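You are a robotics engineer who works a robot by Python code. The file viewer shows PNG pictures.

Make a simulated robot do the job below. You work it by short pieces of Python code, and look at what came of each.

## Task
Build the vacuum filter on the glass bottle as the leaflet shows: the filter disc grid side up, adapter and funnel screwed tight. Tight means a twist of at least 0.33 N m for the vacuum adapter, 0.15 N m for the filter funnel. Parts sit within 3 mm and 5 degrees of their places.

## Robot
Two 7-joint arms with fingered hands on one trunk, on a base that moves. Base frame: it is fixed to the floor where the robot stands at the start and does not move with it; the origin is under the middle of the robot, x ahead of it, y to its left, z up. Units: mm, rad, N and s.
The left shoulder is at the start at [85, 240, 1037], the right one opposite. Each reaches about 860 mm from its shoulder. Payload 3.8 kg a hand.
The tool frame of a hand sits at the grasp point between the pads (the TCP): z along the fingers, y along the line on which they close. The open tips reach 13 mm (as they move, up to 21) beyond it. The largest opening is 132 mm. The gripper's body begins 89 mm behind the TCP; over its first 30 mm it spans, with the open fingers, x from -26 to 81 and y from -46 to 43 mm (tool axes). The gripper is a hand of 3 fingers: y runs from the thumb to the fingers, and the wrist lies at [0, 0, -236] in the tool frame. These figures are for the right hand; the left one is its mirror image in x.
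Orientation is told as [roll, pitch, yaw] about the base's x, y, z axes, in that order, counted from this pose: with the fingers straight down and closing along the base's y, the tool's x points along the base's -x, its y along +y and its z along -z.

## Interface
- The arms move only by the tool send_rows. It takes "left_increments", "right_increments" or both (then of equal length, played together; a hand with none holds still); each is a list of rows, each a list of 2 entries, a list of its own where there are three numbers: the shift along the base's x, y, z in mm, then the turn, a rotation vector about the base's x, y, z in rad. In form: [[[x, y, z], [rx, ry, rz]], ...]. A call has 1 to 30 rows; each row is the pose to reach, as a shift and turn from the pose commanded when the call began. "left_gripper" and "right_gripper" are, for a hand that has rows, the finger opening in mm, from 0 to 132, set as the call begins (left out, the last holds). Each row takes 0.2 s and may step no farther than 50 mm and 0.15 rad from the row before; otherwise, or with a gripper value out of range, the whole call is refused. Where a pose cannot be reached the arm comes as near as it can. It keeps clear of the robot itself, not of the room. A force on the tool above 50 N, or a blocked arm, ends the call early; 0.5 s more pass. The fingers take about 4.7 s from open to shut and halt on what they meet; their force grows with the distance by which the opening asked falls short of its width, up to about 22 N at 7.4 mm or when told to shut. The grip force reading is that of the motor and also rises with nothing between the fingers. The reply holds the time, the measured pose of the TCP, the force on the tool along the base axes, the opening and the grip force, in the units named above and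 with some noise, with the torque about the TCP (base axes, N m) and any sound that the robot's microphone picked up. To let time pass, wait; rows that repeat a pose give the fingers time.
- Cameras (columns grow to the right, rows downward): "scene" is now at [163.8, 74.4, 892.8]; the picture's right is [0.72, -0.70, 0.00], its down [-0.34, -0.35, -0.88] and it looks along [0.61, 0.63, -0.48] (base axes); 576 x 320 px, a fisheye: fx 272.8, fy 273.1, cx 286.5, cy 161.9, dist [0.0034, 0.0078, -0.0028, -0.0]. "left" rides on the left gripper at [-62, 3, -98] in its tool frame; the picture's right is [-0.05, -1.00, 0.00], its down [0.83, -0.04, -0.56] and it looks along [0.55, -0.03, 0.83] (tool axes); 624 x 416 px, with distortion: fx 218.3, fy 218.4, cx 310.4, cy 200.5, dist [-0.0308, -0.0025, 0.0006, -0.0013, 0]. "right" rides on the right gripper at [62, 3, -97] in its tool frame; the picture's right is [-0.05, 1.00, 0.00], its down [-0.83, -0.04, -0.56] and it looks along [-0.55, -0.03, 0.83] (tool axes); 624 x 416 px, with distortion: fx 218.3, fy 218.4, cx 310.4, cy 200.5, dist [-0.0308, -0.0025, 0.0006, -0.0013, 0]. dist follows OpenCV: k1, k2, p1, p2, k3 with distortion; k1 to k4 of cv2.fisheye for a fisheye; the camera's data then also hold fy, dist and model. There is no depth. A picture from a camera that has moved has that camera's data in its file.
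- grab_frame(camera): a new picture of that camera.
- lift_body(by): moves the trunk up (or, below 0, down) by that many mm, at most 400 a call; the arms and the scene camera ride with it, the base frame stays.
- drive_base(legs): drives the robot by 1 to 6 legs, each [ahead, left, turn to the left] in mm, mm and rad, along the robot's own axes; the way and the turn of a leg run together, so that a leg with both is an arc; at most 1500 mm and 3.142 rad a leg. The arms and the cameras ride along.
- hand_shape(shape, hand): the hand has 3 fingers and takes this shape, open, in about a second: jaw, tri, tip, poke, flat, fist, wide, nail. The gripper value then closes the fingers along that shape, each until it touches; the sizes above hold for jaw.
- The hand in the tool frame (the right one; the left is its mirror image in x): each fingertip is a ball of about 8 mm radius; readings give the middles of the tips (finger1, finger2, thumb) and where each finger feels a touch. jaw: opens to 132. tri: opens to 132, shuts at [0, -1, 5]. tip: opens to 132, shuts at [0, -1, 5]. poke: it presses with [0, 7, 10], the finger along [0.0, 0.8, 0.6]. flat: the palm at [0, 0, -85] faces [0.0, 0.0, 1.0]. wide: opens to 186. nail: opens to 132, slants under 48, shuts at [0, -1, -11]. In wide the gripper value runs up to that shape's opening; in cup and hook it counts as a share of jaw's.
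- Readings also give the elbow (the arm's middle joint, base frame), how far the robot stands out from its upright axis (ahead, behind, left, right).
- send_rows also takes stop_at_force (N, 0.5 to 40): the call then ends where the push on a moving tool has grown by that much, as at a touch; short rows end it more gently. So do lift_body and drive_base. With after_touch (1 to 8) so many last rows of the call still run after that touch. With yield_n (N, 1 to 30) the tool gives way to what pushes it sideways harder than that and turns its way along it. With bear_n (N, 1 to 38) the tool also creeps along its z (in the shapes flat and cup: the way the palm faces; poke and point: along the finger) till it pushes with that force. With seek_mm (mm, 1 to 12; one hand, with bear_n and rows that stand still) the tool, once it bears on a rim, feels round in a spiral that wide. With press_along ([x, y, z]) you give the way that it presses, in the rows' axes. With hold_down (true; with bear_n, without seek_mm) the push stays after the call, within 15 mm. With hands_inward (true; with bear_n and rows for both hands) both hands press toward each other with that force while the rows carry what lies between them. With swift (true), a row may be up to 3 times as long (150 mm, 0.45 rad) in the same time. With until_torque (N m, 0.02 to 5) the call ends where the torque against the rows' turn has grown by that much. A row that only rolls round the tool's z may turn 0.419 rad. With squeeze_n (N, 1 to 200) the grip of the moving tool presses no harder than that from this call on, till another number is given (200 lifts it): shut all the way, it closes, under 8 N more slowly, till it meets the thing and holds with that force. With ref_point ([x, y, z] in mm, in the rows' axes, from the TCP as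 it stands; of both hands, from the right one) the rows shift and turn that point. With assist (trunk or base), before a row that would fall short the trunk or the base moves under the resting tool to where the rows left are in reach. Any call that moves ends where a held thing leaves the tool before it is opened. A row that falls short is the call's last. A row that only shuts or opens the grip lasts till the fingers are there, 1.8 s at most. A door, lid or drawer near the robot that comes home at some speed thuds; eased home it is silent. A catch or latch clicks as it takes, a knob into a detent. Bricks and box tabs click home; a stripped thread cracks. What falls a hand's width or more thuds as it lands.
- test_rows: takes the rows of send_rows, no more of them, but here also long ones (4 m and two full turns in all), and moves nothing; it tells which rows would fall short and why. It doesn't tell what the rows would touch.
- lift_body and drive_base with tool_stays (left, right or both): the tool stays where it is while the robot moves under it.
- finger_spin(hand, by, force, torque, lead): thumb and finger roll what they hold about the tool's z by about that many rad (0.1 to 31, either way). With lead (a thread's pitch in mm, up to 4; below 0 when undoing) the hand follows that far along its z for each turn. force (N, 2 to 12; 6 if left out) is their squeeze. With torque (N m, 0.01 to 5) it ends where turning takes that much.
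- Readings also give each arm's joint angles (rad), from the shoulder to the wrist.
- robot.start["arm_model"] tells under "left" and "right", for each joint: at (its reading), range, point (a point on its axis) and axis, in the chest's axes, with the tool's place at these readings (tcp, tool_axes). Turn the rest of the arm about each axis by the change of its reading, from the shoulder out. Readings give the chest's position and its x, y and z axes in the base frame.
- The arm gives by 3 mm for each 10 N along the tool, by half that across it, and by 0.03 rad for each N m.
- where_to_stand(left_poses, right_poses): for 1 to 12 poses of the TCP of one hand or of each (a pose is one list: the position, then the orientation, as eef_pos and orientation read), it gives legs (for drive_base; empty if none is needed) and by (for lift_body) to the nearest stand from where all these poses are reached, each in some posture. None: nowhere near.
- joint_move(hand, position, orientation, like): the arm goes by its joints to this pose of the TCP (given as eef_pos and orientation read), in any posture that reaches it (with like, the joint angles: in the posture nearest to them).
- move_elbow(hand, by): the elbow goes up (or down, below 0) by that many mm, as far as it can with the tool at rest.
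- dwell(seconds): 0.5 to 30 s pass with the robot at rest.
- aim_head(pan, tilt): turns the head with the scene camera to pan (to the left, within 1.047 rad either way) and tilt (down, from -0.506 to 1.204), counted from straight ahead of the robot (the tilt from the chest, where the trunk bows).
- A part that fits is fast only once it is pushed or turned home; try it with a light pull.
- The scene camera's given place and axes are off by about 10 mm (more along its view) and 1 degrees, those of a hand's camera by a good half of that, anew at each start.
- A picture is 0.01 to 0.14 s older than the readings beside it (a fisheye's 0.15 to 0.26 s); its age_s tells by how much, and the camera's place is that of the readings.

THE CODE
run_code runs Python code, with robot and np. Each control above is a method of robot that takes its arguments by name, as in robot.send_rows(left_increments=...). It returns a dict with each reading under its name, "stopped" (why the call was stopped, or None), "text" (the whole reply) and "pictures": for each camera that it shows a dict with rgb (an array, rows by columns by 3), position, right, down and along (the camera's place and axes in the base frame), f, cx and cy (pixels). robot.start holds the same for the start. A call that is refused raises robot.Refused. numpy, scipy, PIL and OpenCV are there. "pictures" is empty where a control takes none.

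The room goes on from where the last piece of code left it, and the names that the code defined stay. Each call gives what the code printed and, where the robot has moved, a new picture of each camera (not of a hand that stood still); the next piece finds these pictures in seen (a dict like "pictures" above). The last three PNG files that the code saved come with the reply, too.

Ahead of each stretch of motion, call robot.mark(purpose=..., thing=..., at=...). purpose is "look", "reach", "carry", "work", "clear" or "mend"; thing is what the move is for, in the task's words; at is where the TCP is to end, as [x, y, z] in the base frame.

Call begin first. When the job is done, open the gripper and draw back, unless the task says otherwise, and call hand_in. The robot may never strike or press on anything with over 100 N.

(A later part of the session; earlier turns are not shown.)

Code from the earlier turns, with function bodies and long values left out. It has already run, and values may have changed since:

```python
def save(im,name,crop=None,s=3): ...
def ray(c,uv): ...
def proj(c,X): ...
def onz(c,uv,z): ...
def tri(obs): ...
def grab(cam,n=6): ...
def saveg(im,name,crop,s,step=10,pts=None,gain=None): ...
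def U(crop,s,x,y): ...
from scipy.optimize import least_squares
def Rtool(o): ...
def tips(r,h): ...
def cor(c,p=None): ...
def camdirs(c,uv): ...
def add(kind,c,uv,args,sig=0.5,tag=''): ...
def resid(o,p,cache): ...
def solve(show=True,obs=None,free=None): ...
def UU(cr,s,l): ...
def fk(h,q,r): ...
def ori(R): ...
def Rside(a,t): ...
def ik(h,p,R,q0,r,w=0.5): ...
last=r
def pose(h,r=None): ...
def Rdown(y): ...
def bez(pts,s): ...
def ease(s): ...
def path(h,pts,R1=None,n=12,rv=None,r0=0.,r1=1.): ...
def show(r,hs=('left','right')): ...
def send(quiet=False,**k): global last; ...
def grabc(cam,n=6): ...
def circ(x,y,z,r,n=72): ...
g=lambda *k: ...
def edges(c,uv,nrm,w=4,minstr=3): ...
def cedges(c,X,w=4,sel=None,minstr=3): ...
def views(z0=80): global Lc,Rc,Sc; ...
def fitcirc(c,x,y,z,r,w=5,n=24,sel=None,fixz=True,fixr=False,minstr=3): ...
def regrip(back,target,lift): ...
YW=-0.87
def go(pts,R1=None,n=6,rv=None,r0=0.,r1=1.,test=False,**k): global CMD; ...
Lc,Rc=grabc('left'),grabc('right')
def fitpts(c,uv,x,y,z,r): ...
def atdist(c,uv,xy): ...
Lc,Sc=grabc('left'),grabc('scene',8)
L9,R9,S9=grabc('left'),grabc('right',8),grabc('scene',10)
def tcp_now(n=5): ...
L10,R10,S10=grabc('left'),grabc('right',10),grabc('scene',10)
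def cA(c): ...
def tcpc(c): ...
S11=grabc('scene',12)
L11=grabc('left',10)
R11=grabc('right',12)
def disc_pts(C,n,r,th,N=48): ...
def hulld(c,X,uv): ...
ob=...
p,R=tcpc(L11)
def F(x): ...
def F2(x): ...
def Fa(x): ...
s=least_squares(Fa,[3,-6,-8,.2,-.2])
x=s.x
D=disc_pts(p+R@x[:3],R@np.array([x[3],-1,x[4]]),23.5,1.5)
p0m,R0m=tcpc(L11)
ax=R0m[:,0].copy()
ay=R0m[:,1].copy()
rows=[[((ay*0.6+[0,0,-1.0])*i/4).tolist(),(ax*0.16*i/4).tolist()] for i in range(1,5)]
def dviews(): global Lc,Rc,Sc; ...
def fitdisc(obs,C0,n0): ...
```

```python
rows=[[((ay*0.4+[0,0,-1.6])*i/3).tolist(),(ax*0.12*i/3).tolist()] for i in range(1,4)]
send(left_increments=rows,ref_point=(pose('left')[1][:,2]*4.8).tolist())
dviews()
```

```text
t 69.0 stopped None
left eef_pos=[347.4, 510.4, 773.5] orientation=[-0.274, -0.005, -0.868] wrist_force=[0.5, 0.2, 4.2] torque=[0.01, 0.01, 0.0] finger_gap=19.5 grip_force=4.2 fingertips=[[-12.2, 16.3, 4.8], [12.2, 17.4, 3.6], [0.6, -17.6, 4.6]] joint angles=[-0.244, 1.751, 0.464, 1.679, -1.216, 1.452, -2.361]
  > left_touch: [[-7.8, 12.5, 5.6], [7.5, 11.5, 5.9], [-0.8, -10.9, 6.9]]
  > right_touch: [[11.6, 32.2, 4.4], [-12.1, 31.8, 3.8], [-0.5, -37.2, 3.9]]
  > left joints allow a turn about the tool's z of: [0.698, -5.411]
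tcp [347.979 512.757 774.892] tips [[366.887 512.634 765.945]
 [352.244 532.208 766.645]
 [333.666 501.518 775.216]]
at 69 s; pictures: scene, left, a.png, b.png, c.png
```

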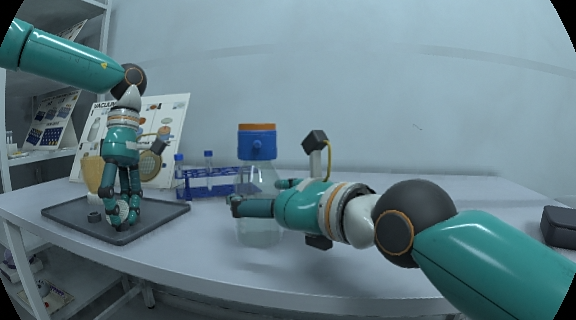

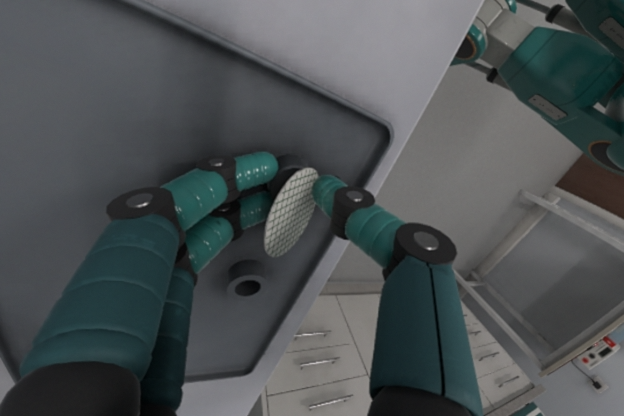

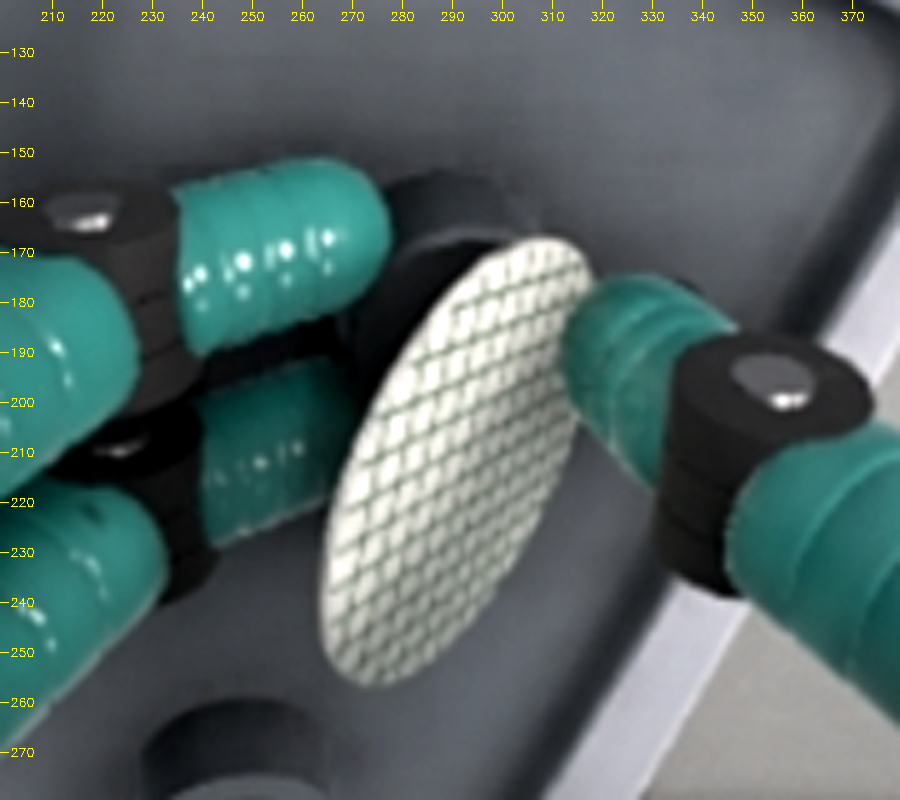

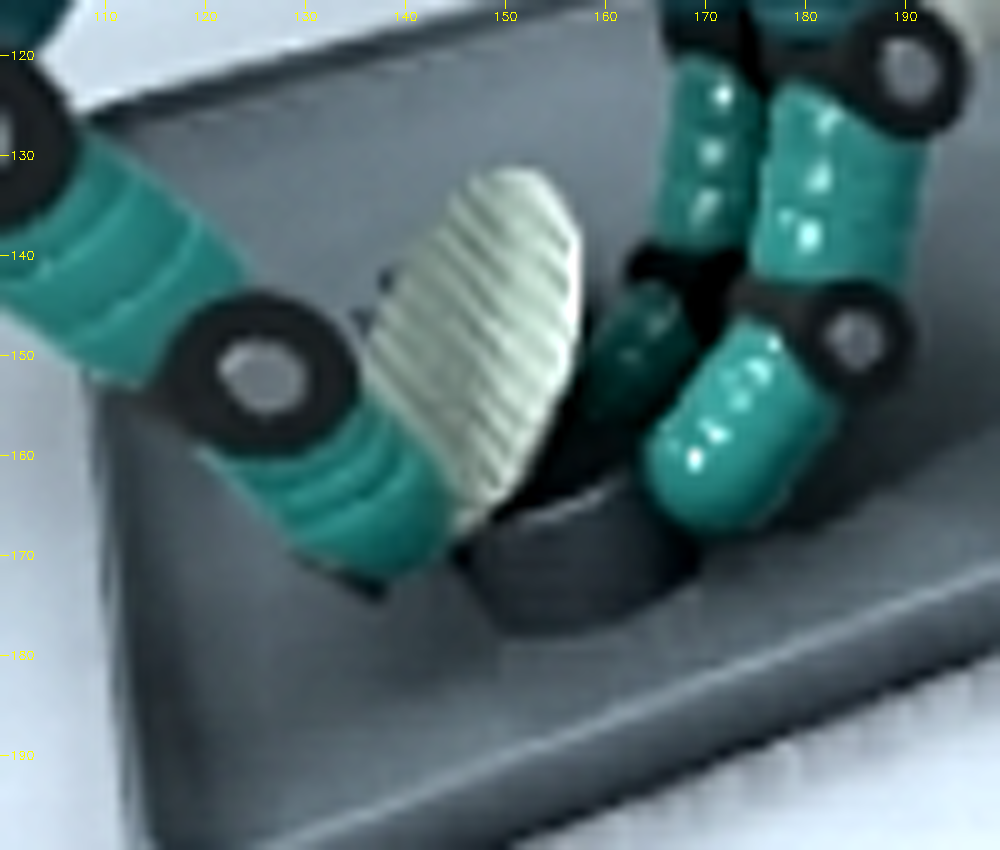

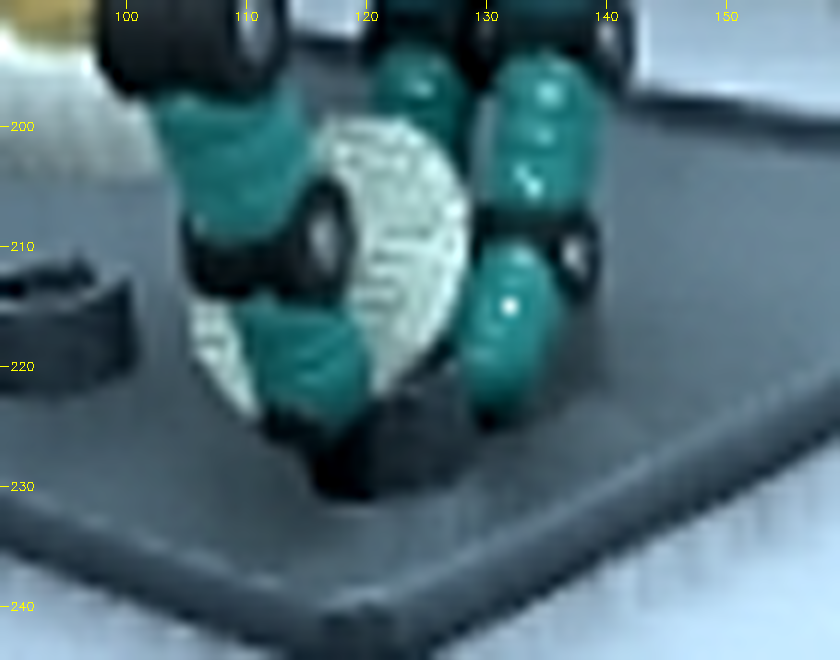

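```python
rows=[[((ay*4+[0,0,4.])*max(0,i-2)/7).tolist(),[0,0,0]] for i in range(1,10)]
send(left_increments=rows,left_gripper=66)
dviews()
```

```text
t 72.9 stopped None
left eef_pos=[351.7, 512.3, 780.4] orientation=[-0.268, -0.002, -0.87] wrist_force=[-3.3, -3.2, 11.7] torque=[0.2, -0.26, 0.0] finger_gap=68.2 grip_force=0.0 fingertips=[[-12.5, 43.0, 6.0], [12.6, 43.0, 5.5], [0.7, -42.2, 4.1]] joint angles=[-0.239, 1.756, 0.473, 1.669, -1.216, 1.466, -2.363]
  > left_touch: [[-10.0, 44.3, 15.4], [12.4, 44.6, 15.1], -]
  > right_touch: [[10.0, 31.4, 4.1], [-11.7, 31.3, 4.1], [0.1, -37.4, 5.5]]
  > left joints allow a turn about the tool's z of: [0.698, -5.411]
tcp [351.743 513.18  779.559] tips [[390.395 529.212 762.519]
 [374.349 548.514 762.875]
 [319.272 486.862 786.703]]
at 74 s; pictures: scene, left, a.png, b.png, c.png
```

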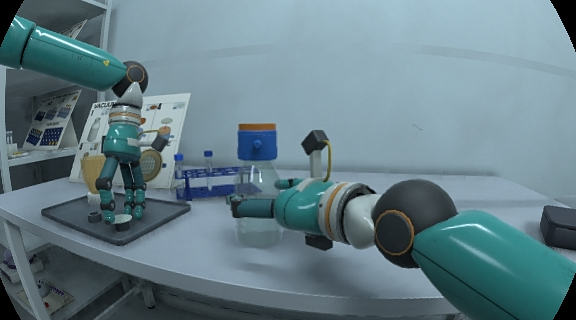

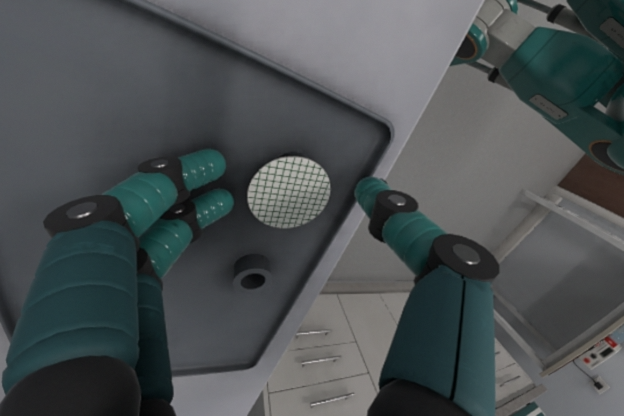

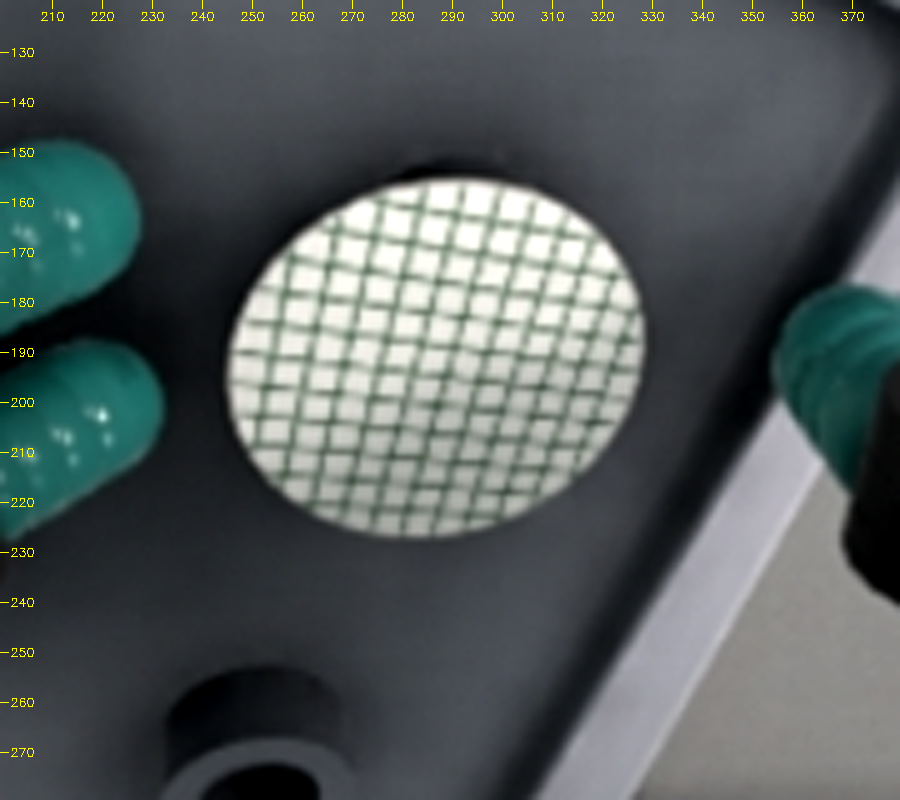

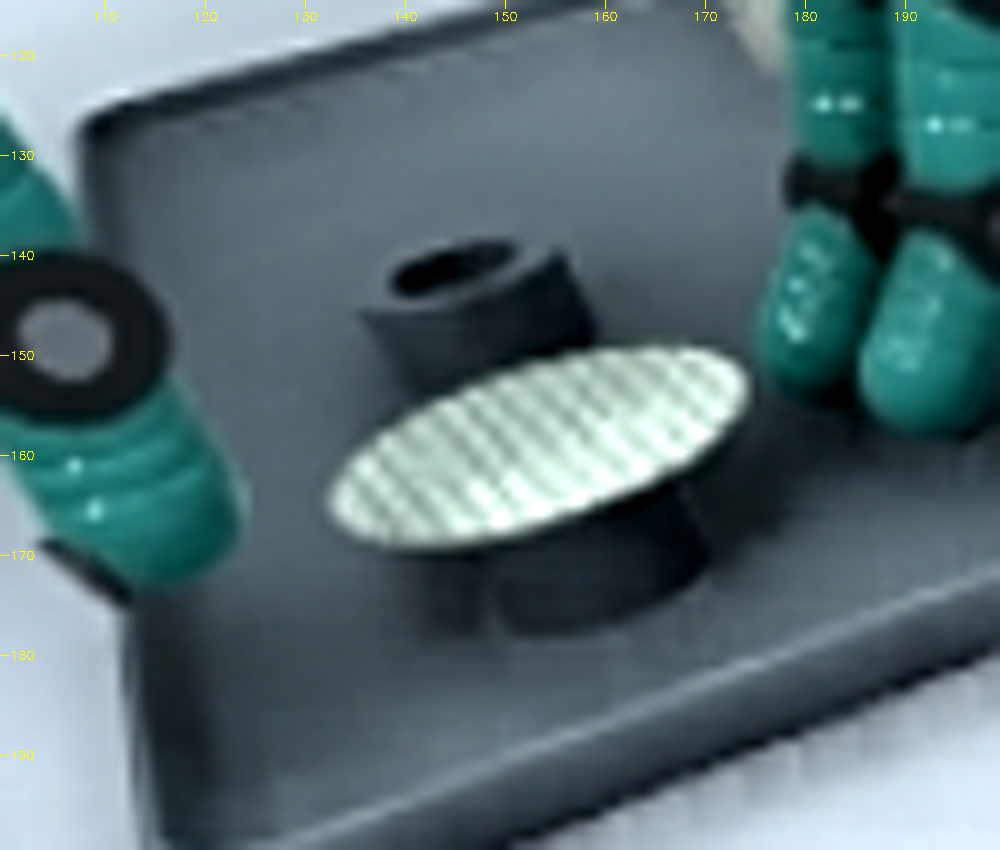

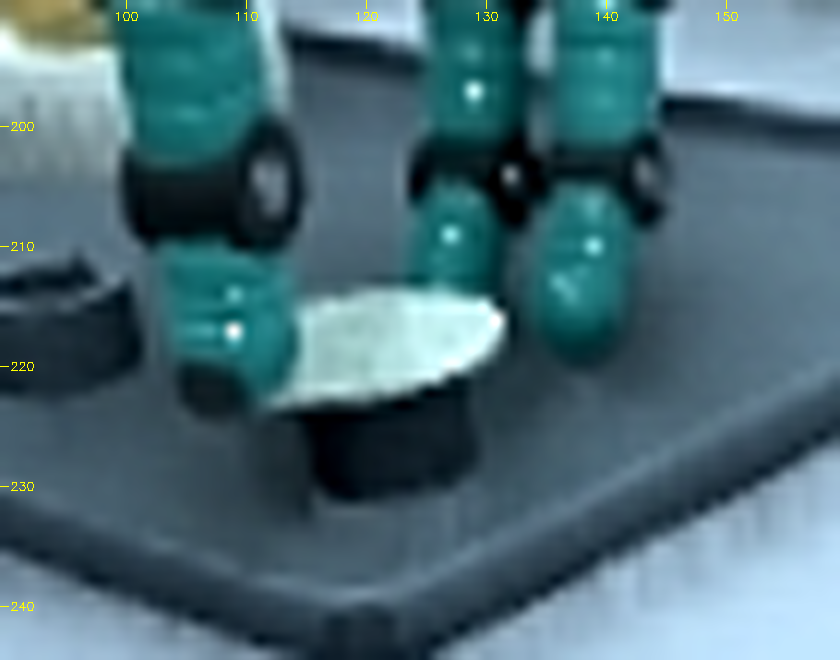

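```python
Ld=Lc;print(fitcirc(Ld,348,518,770.1,23.9,w=8))
CMD=np.array([351,512.5,777.5])
robot.mark(purpose='mend',thing='filter disc',at=[348,517,795])
go([[351,513,790],[348.5,516,795]],Rdown(YW),n=4,r0=.2)
last=robot.hand_shape(shape='nail',hand='left');show(last,['left'])
dviews()
```

```text
(array([348.7 , 518.83, 770.1 ,  23.71]), 0.18, 24)
t 75.3 stopped None
left eef_pos=[346.9, 515.5, 794.8] orientation=[-0.012, 0.002, -0.871] wrist_force=[0.7, 0.0, -0.3] torque=[-0.01, -0.04, -0.02] finger_gap=66.6 grip_force=0.0 fingertips=[[-11.7, 42.5, 5.6], [12.0, 42.1, 6.1], [0.7, -42.2, 4.1]] joint angles=[-0.325, 1.531, 0.763, 1.939, -1.553, 1.515, -2.182]
  > right_touch: [[11.1, 32.0, 4.3], [-12.4, 32.6, 3.9], [0.0, -36.9, 4.9]]
  > left joints allow a turn about the tool's z of: [0.698, -5.061]
t 76.3 stopped None
left eef_pos=[347.2, 515.6, 794.8] orientation=[-0.013, 0.004, -0.873] wrist_force=[0.1, -0.4, 0.2] torque=[0.02, -0.02, -0.02] finger_gap=130.3 grip_force=0.0 fingertips=[[-12.2, 73.3, 4.7], [12.6, 73.5, 5.4], [0.0, -72.5, 4.9]] joint angles=[-0.323, 1.532, 0.761, 1.936, -1.55, 1.515, -2.183]
  > right_touch: [[10.0, 31.8, 4.7], [-11.8, 32.2, 4.0], [-0.4, -36.8, 5.7]]
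tcp [348.278 516.562 794.632] tips [[412.297 554.167 789.027]
 [396.539 573.316 788.292]
 [292.612 470.023 790.643]]
at 76 s; pictures: scene, left, a.png, b.png, c.png
```

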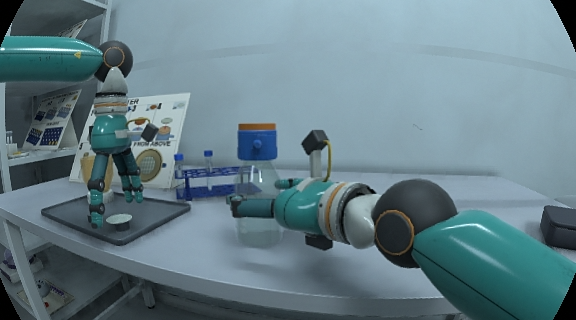

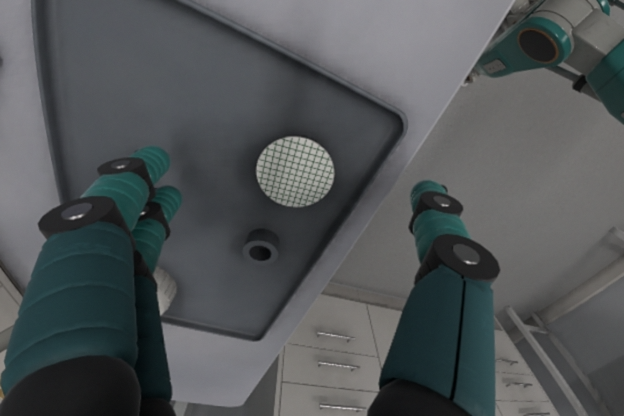

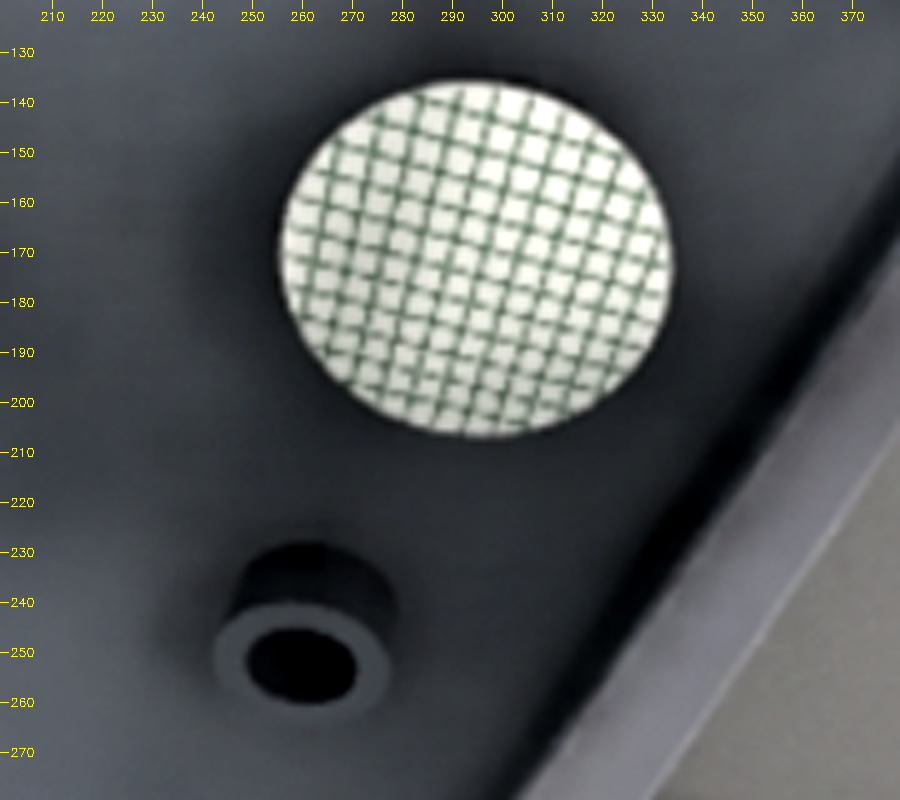

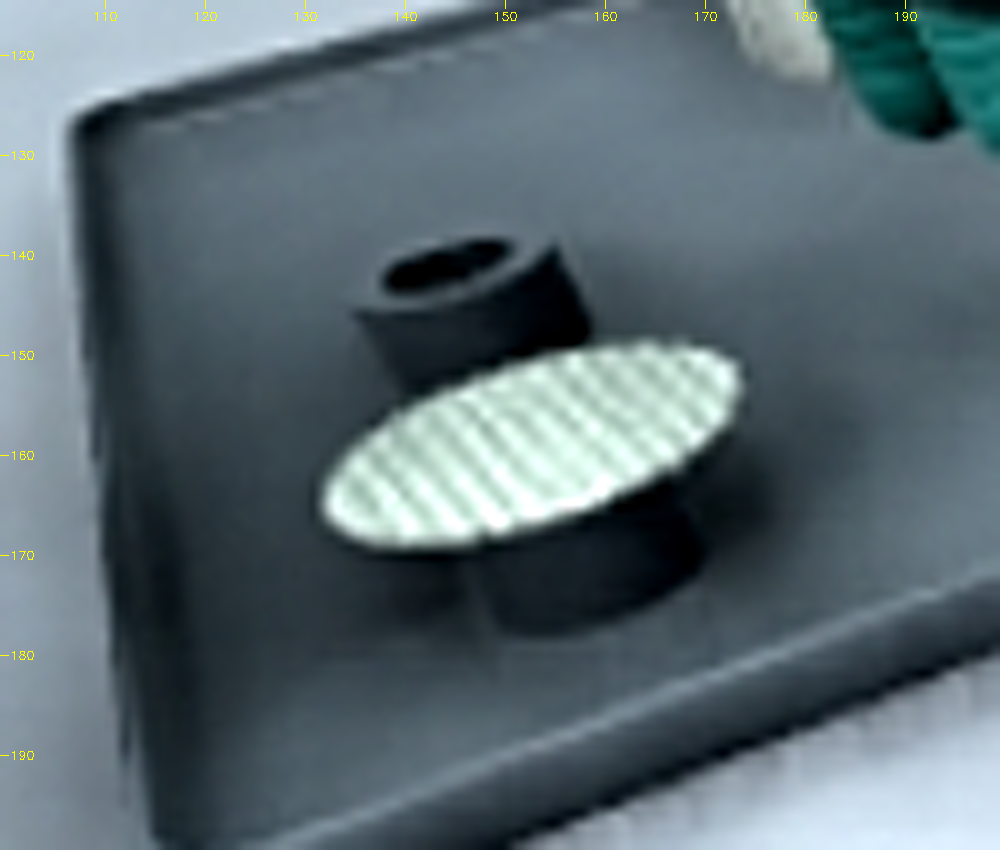

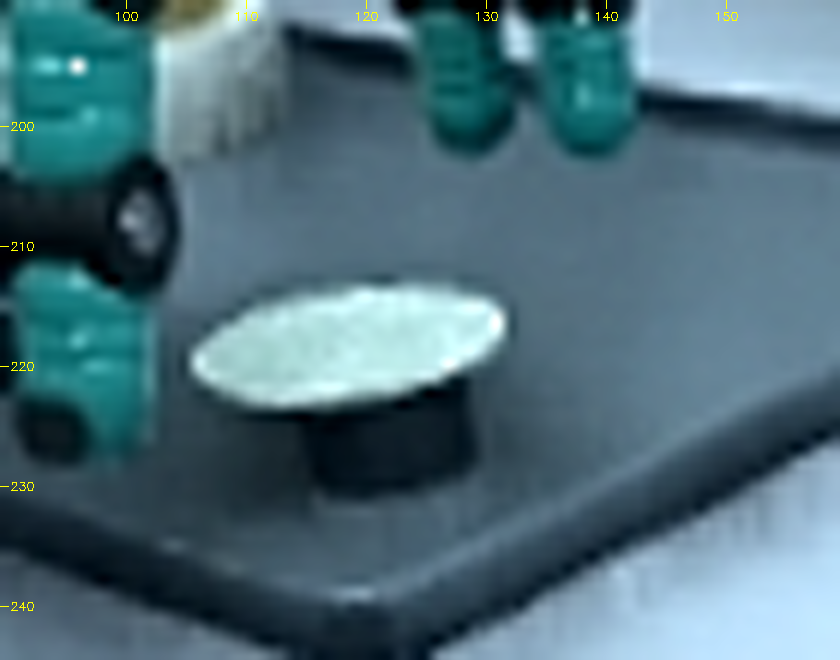

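```python
print(fitcirc(Lc,348,518,770.1,23.9,w=8))
send(left_increments=[[[0,1.5*min(1,i/6),0],(-ax*0.012*min(1,i/6)).tolist()] for i in range(1,16)],left_gripper=48,squeeze_n=200)
def dviews():
    global Lc,Rc,Sc
    Lc,Rc,Sc=grabc('left',5),grabc('right',8),grabc('scene',8)
    saveg(Lc,'a.png',(170,120,420,280),4,20,gain=True);saveg(Rc,'b.png',(80,100,200,200),9,10,gain=True);saveg(Sc,'c.png',(85,180,160,245),12,10,gain=True)
    p,R=tcpc(Lc);print('tcp',p,'tips',p+np.array(last['left_fingertips'])@R.T)
dviews()
```

```text
(array([348.02, 518.25, 770.1 ,  24.02]), 0.08, 24)
t 79.4 stopped None
left eef_pos=[348.1, 517.4, 792.8] orientation=[0.003, 0.0, -0.871] wrist_force=[0.5, 0.2, -0.3] torque=[-0.04, 0.03, 0.01] finger_gap=48.6 grip_force=0.0 fingertips=[[-12.5, 31.9, -10.9], [11.8, 31.9, -11.0], [-0.6, -32.6, -12.4]] joint angles=[-0.328, 1.522, 0.768, 1.946, -1.569, 1.51, -2.18]
  > left_mean force: [-0.13, -0.05, -0.04]
  > right_mean force: [-0.03, -0.12, -0.08]
  > right_touch: [[10.9, 32.6, 4.0], [-12.1, 31.2, 4.5], [-0.3, -37.4, 4.3]]
  > left joints allow a turn about the tool's z of: [0.698, -5.061]
tcp [348.883 518.356 794.134] tips [[381.346 529.202 805.147]
 [365.759 547.845 805.244]
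 [324.224 496.958 806.42 ]]
at 79 s; pictures: scene, left, a.png, b.png, c.png
```

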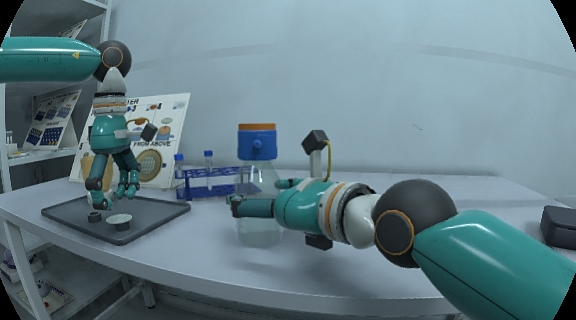

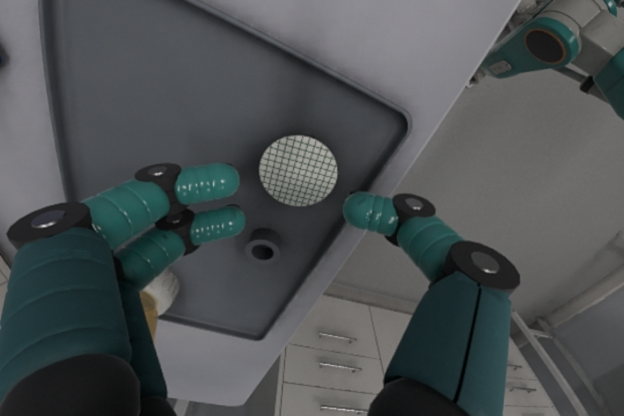

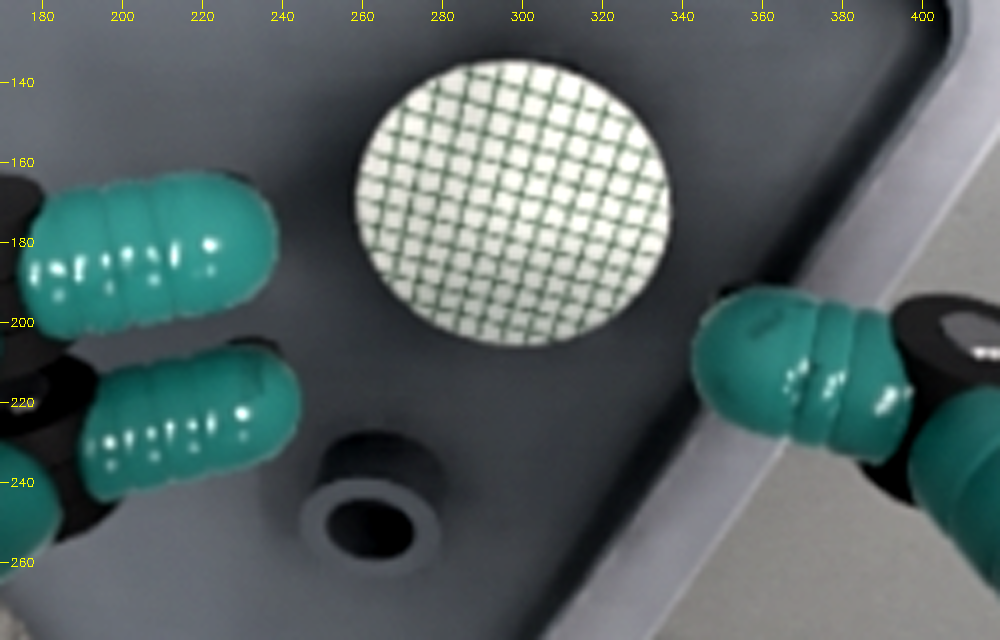

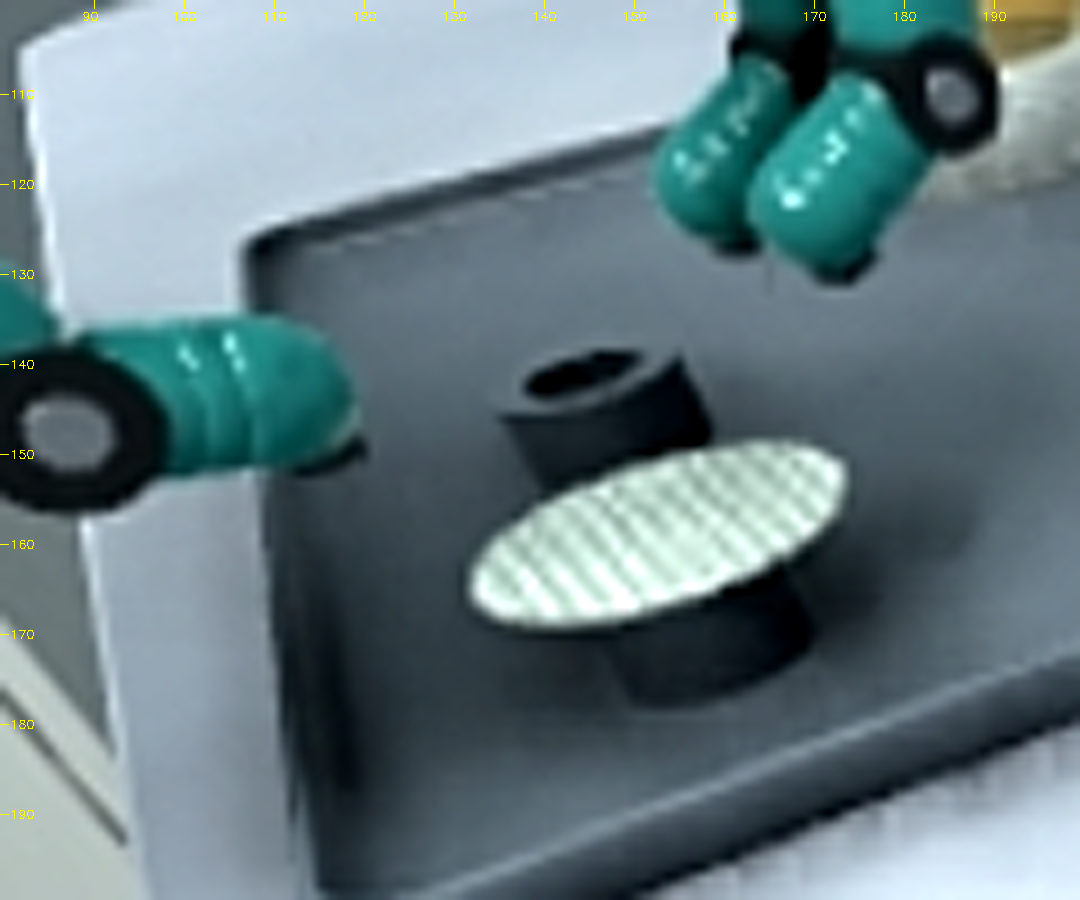

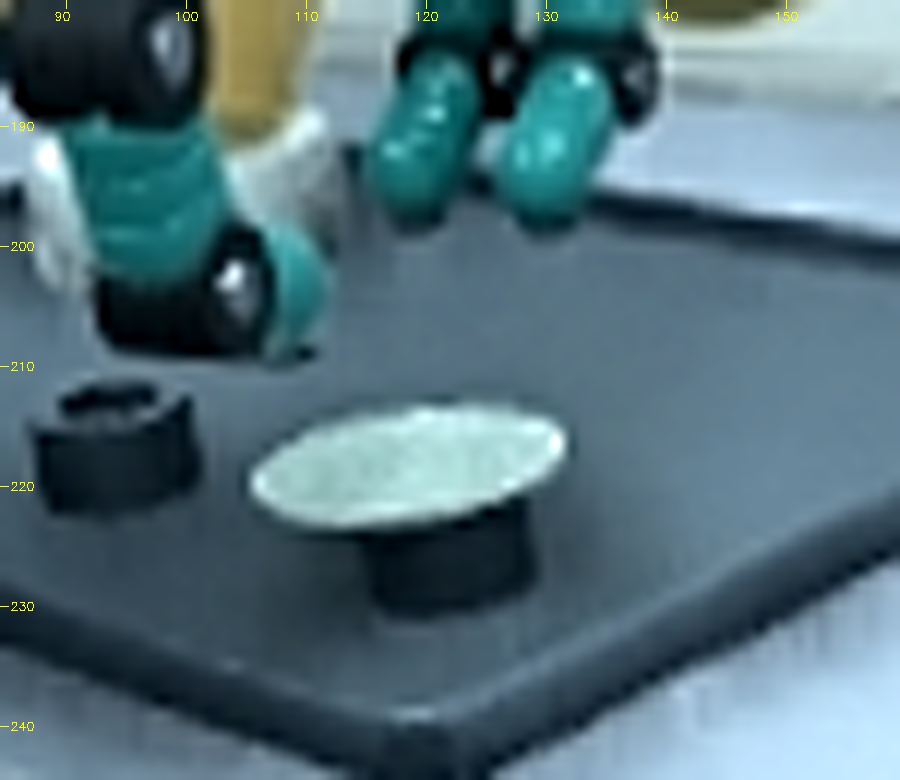

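```python
v=fitcirc(Lc,348,518,770.1,23.9,w=5);print(v)
d=np.r_[v[0][:2],764.6]-ay*1.3-tcpc(Lc)[0];print(d)
robot.mark(purpose='reach',thing='filter disc',at=[347,517,764.5])
send(left_increments=[[(d*[min(1,i/3),min(1,i/3),ease(i/5)]).tolist(),[0,0,0]] for i in range(1,6)])
dviews();v=fitcirc(Lc,348,518,770.1,23.9,w=5);p,R=tcpc(Lc);print(v,R.T@(v[0][:3]-p))
```

```text
(array([348.15, 518.32, 770.1 ,  23.96]), 0.02, 24)
[ -1.728  -0.873 -29.539]
t 80.8 stopped None
left eef_pos=[346.5, 516.7, 763.9] orientation=[0.003, 0.0, -0.871] wrist_force=[0.1, -0.5, 0.6] torque=[-0.02, -0.01, 0.01] finger_gap=48.6 grip_force=0.0 fingertips=[[-12.5, 31.9, -10.9], [11.8, 31.9, -11.0], [-0.6, -32.6, -12.4]] joint angles=[-0.321, 1.524, 0.667, 1.948, -1.604, 1.421, -2.173]
  > right_touch: [[11.8, 31.7, 3.0], [-11.4, 32.3, 4.5], [0.1, -37.0, 4.6]]
  > left joints allow a turn about the tool's z of: [0.698, -5.061]
tcp [346.359 517.537 765.189] tips [[378.802 528.464 776.175]
 [363.179 547.075 776.254]
 [321.748 496.105 777.514]]
(array([347.46, 519.55, 770.1 ,  24.48]), 0.06, 24) [ 0.83   2.149 -4.906]
at 81 s; pictures: scene, left, a.png, b.png, c.png
```

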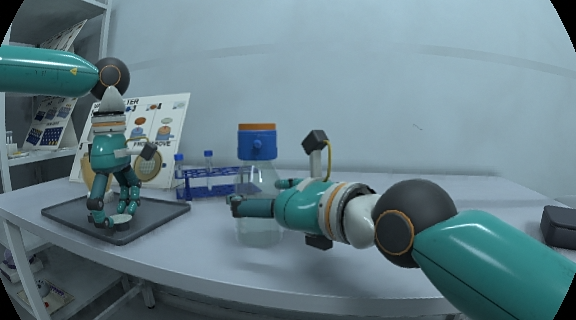

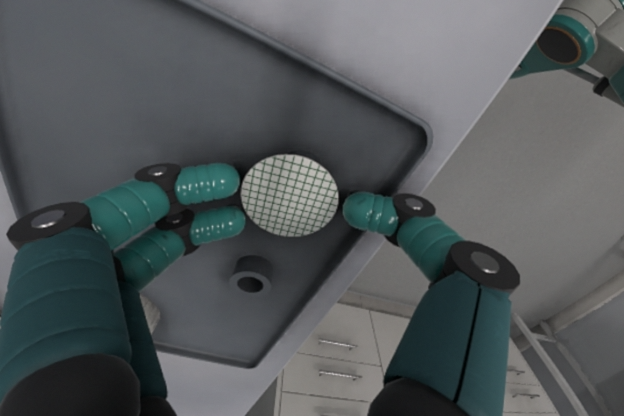

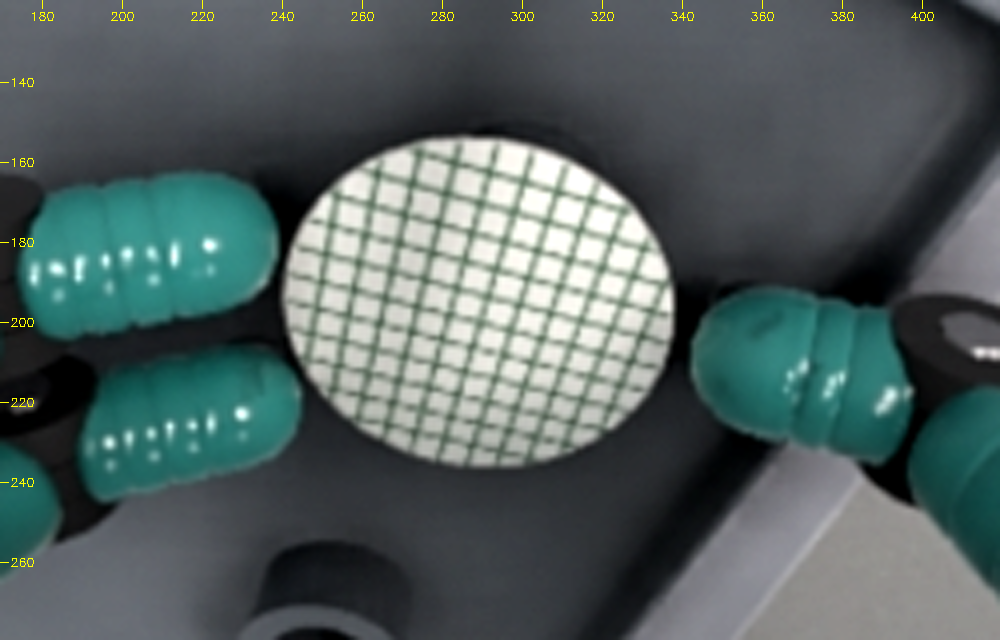

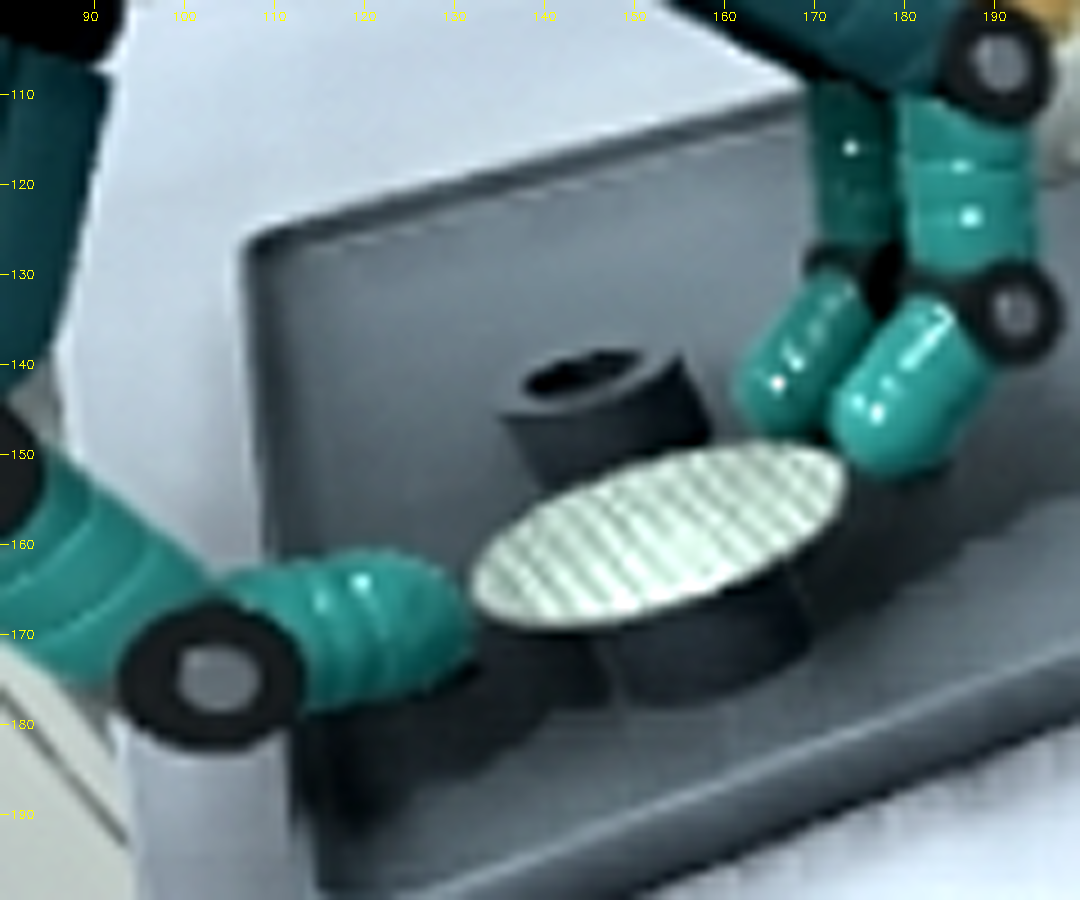

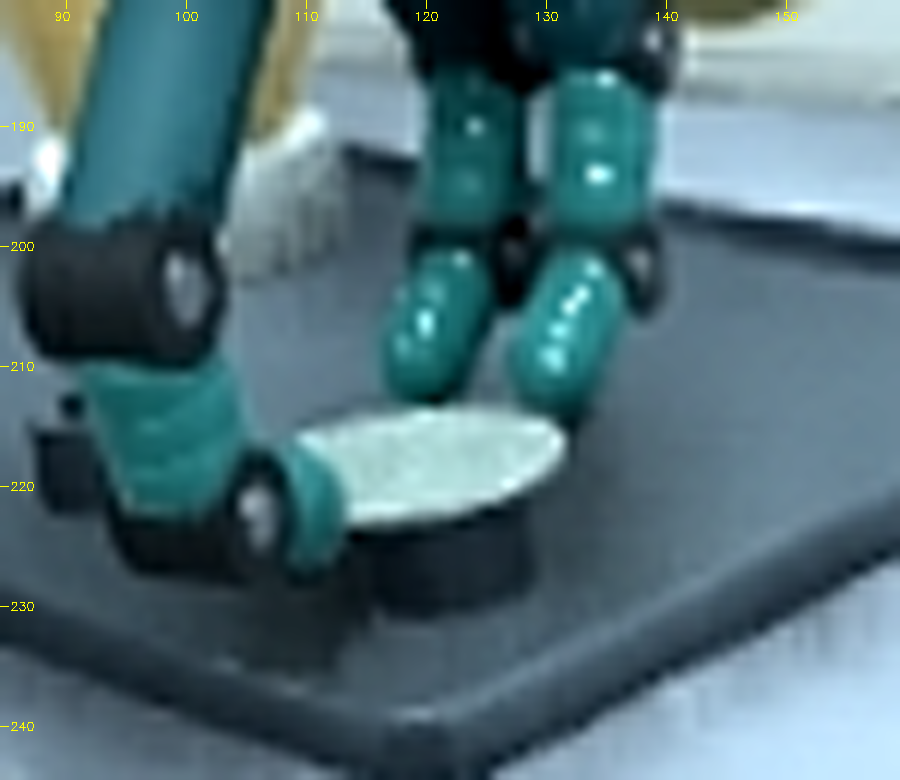

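```python
v=fitcirc(Lc,347.5,519.5,770.1,23.9,fixz=False,fixr=True);print(v,R.T@(v[0][:3]-p))
tp=p+np.array(last['left_fingertips'])@R.T
for c,cr,s,pp in((Rc,(80,100),9,[(888,422),(786,386),(385,622)]),(Sc,(85,180),12,[(555,362),(425,354)])):
    print([atdist(cor(c),U(cr,s,*q),t[:2]) for q,t in zip(pp,tp)])
print(atdist(cor(Rc),U((80,100),9,658,534),(348.15,518.3)),atdist(cor(Sc),U((85,180),12,409,466),(348.15,518.3)))
for c in (L9,L10): 
    v=fitcirc(c,345,508.7,770.1,23.9,fixz=False,fixr=True);pp,RR=tcpc(c);print(RR.T@(v[0][:3]-pp))
```

```text
(array([348.27, 518.31, 772.28,  23.9 ]), 0.04, 24) [-0.643  1.977 -7.086]
[array([378.6, 528.4, 774.9]), array([362.9, 547. , 775.9]), array([322. , 496.2, 775.4])]
[array([376.8, 529.3, 775.2]), array([362.1, 547.5, 775.5])]
[347.6 518.1 769.9] [346.7 518.8 768.9]
[-0.937  0.06  33.066]
[ 0.474 -0.352  5.8  ]
at 81 s; pictures: none, as the robot has not moved
```

```python
send(left_increments=[[(ay*0.5+[0,0,0.7]).tolist(),[0,0,0]]]*5,left_gripper=33,squeeze_n=2)
dviews();v=fitcirc(Lc,348,518,770.1,23.9,w=6,fixz=False,fixr=True);p,R=tcpc(Lc);print(v,R.T@(v[0][:3]-p))
```

```text
t 82.4 stopped None
left eef_pos=[347.0, 518.8, 765.1] orientation=[0.005, 0.001, -0.873] wrist_force=[0.3, -0.8, 1.9] torque=[0.0, 0.0, 0.04] finger_gap=39.3 grip_force=1.9 fingertips=[[-11.9, 26.8, -11.2], [12.3, 26.3, -11.7], [0.0, -28.7, -12.7]] joint angles=[-0.319, 1.525, 0.67, 1.944, -1.602, 1.424, -2.175]
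  > left_mean force: [0.19, -0.07, 1.22]
  > left_touch: [[-10.0, 22.6, -5.5], [9.0, 23.0, -6.4], [-1.1, -21.6, -5.6]]
  > right_mean force: [-0.24, -0.24, 0.05]
  > right_touch: [[11.0, 31.7, 4.7], [-12.5, 31.7, 3.7], [-0.6, -37.1, 4.9]]
  > left joints allow a turn about the tool's z of: [0.698, -5.061]
tcp [347.839 518.641 764.112] tips [[375.989 526.723 775.409]
 [360.055 544.946 775.894]
 [325.811 500.178 776.713]]
(array([349.52, 518.92, 769.5 ,  23.9 ]), 0.1, 22) [-0.869  1.486 -5.383]
at 82 s; pictures: scene, left, a.png, b.png, c.png
```

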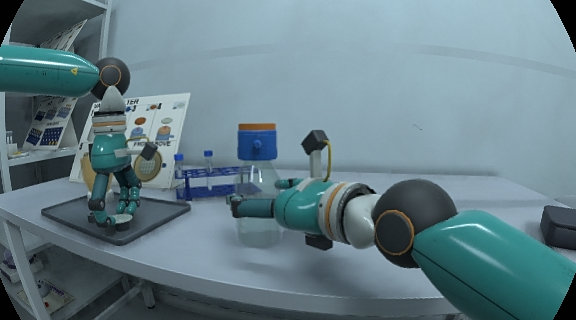

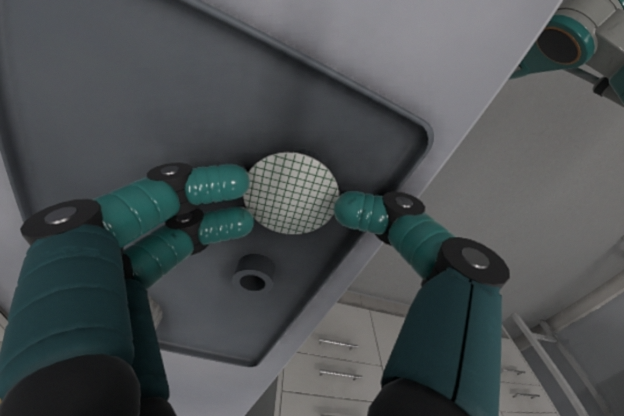

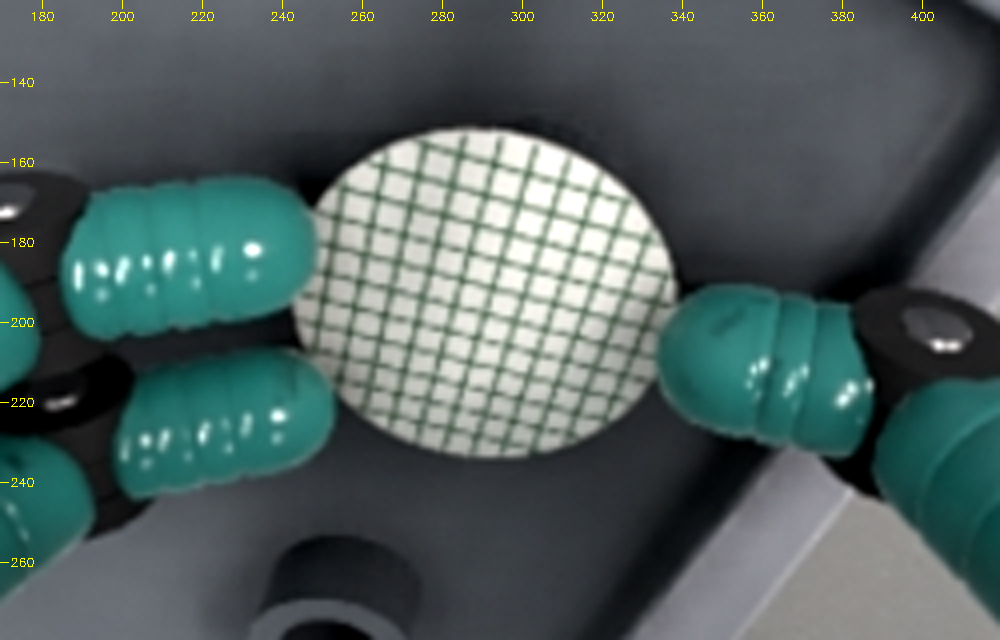

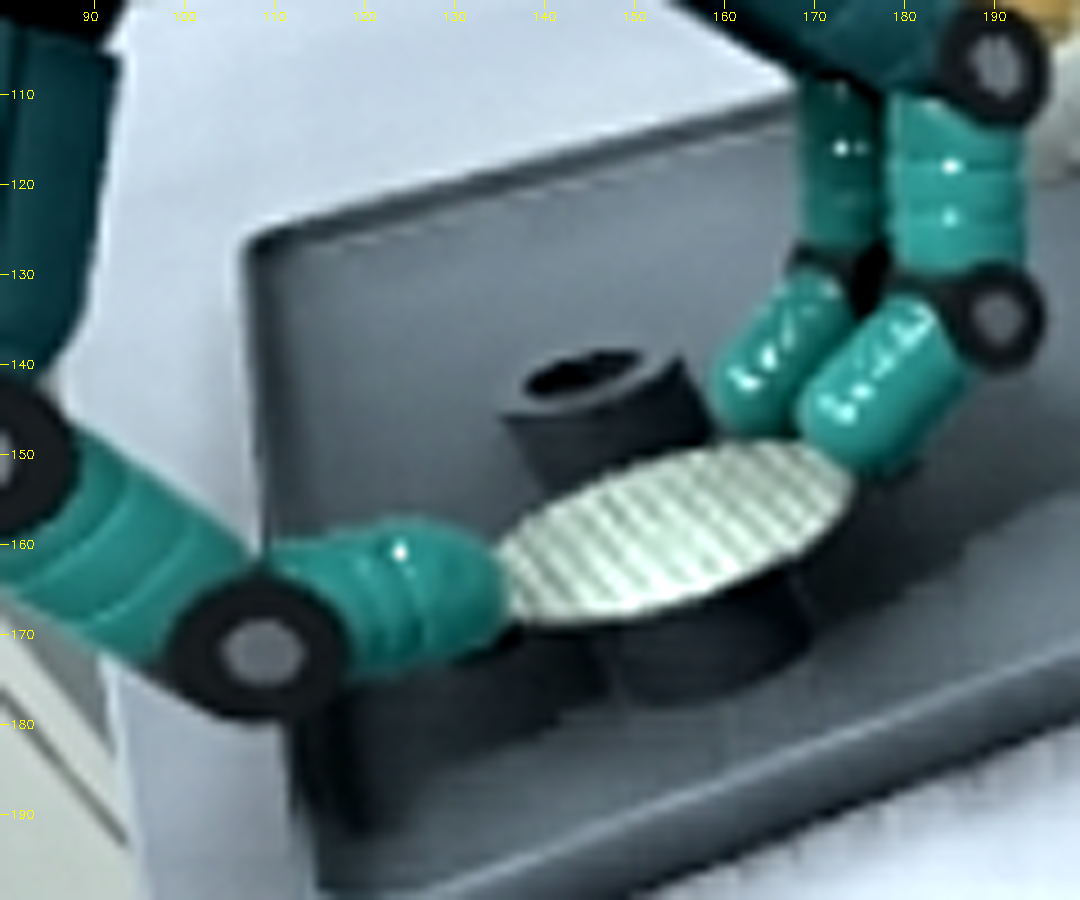

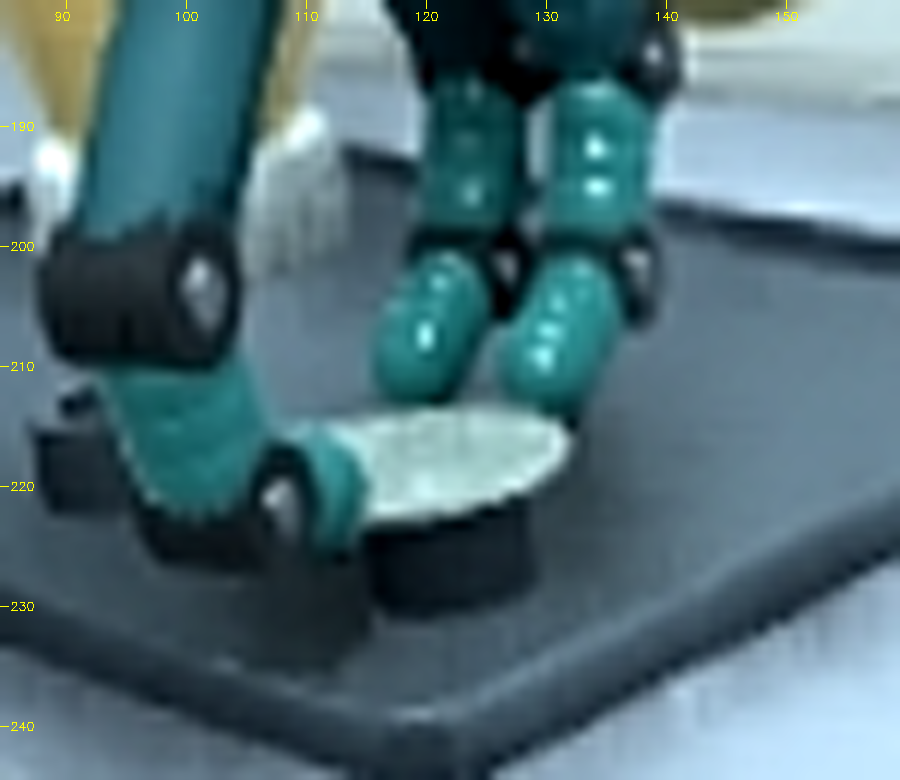

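```python
robot.mark(purpose='carry',thing='filter disc',at=[347,518.5,771])
send(left_increments=[[[0,0,z],[0,0,0]] for z in (.5,1,1.5,2,2.6,3.4,4.5,6)])
dviews();v=fitcirc(Lc,349,518.5,775,23.9,w=6,fixz=False,fixr=True);p,R=tcpc(Lc);print(v,R.T@(v[0][:3]-p))
```

```text
t 84.5 stopped None
left eef_pos=[347.4, 518.6, 770.5] orientation=[0.003, 0.001, -0.873] wrist_force=[-0.2, 0.5, -0.1] torque=[0.01, 0.02, 0.01] finger_gap=38.5 grip_force=2.2 fingertips=[[-11.9, 26.8, -11.2], [12.3, 26.3, -11.7], [0.4, -27.3, -12.8]] joint angles=[-0.321, 1.522, 0.691, 1.948, -1.597, 1.442, -2.176]
  > left_touch: [[-9.1, 23.1, -4.0], -, [-1.5, -20.7, -5.1]]
  > right_touch: [[10.8, 31.7, 4.1], [-11.5, 32.8, 5.6], [0.2, -36.0, 4.9]]
  > left joints allow a turn about the tool's z of: [0.698, -5.061]
tcp [345.73  517.956 770.123] tips [[373.886 525.991 781.43 ]
 [357.978 544.234 781.921]
 [324.491 500.723 782.816]]
(array([347.38, 518.85, 774.68,  23.9 ]), 0.05, 21) [-0.374  1.857 -4.55 ]
at 84 s; pictures: scene, left, a.png, b.png, c.png
```

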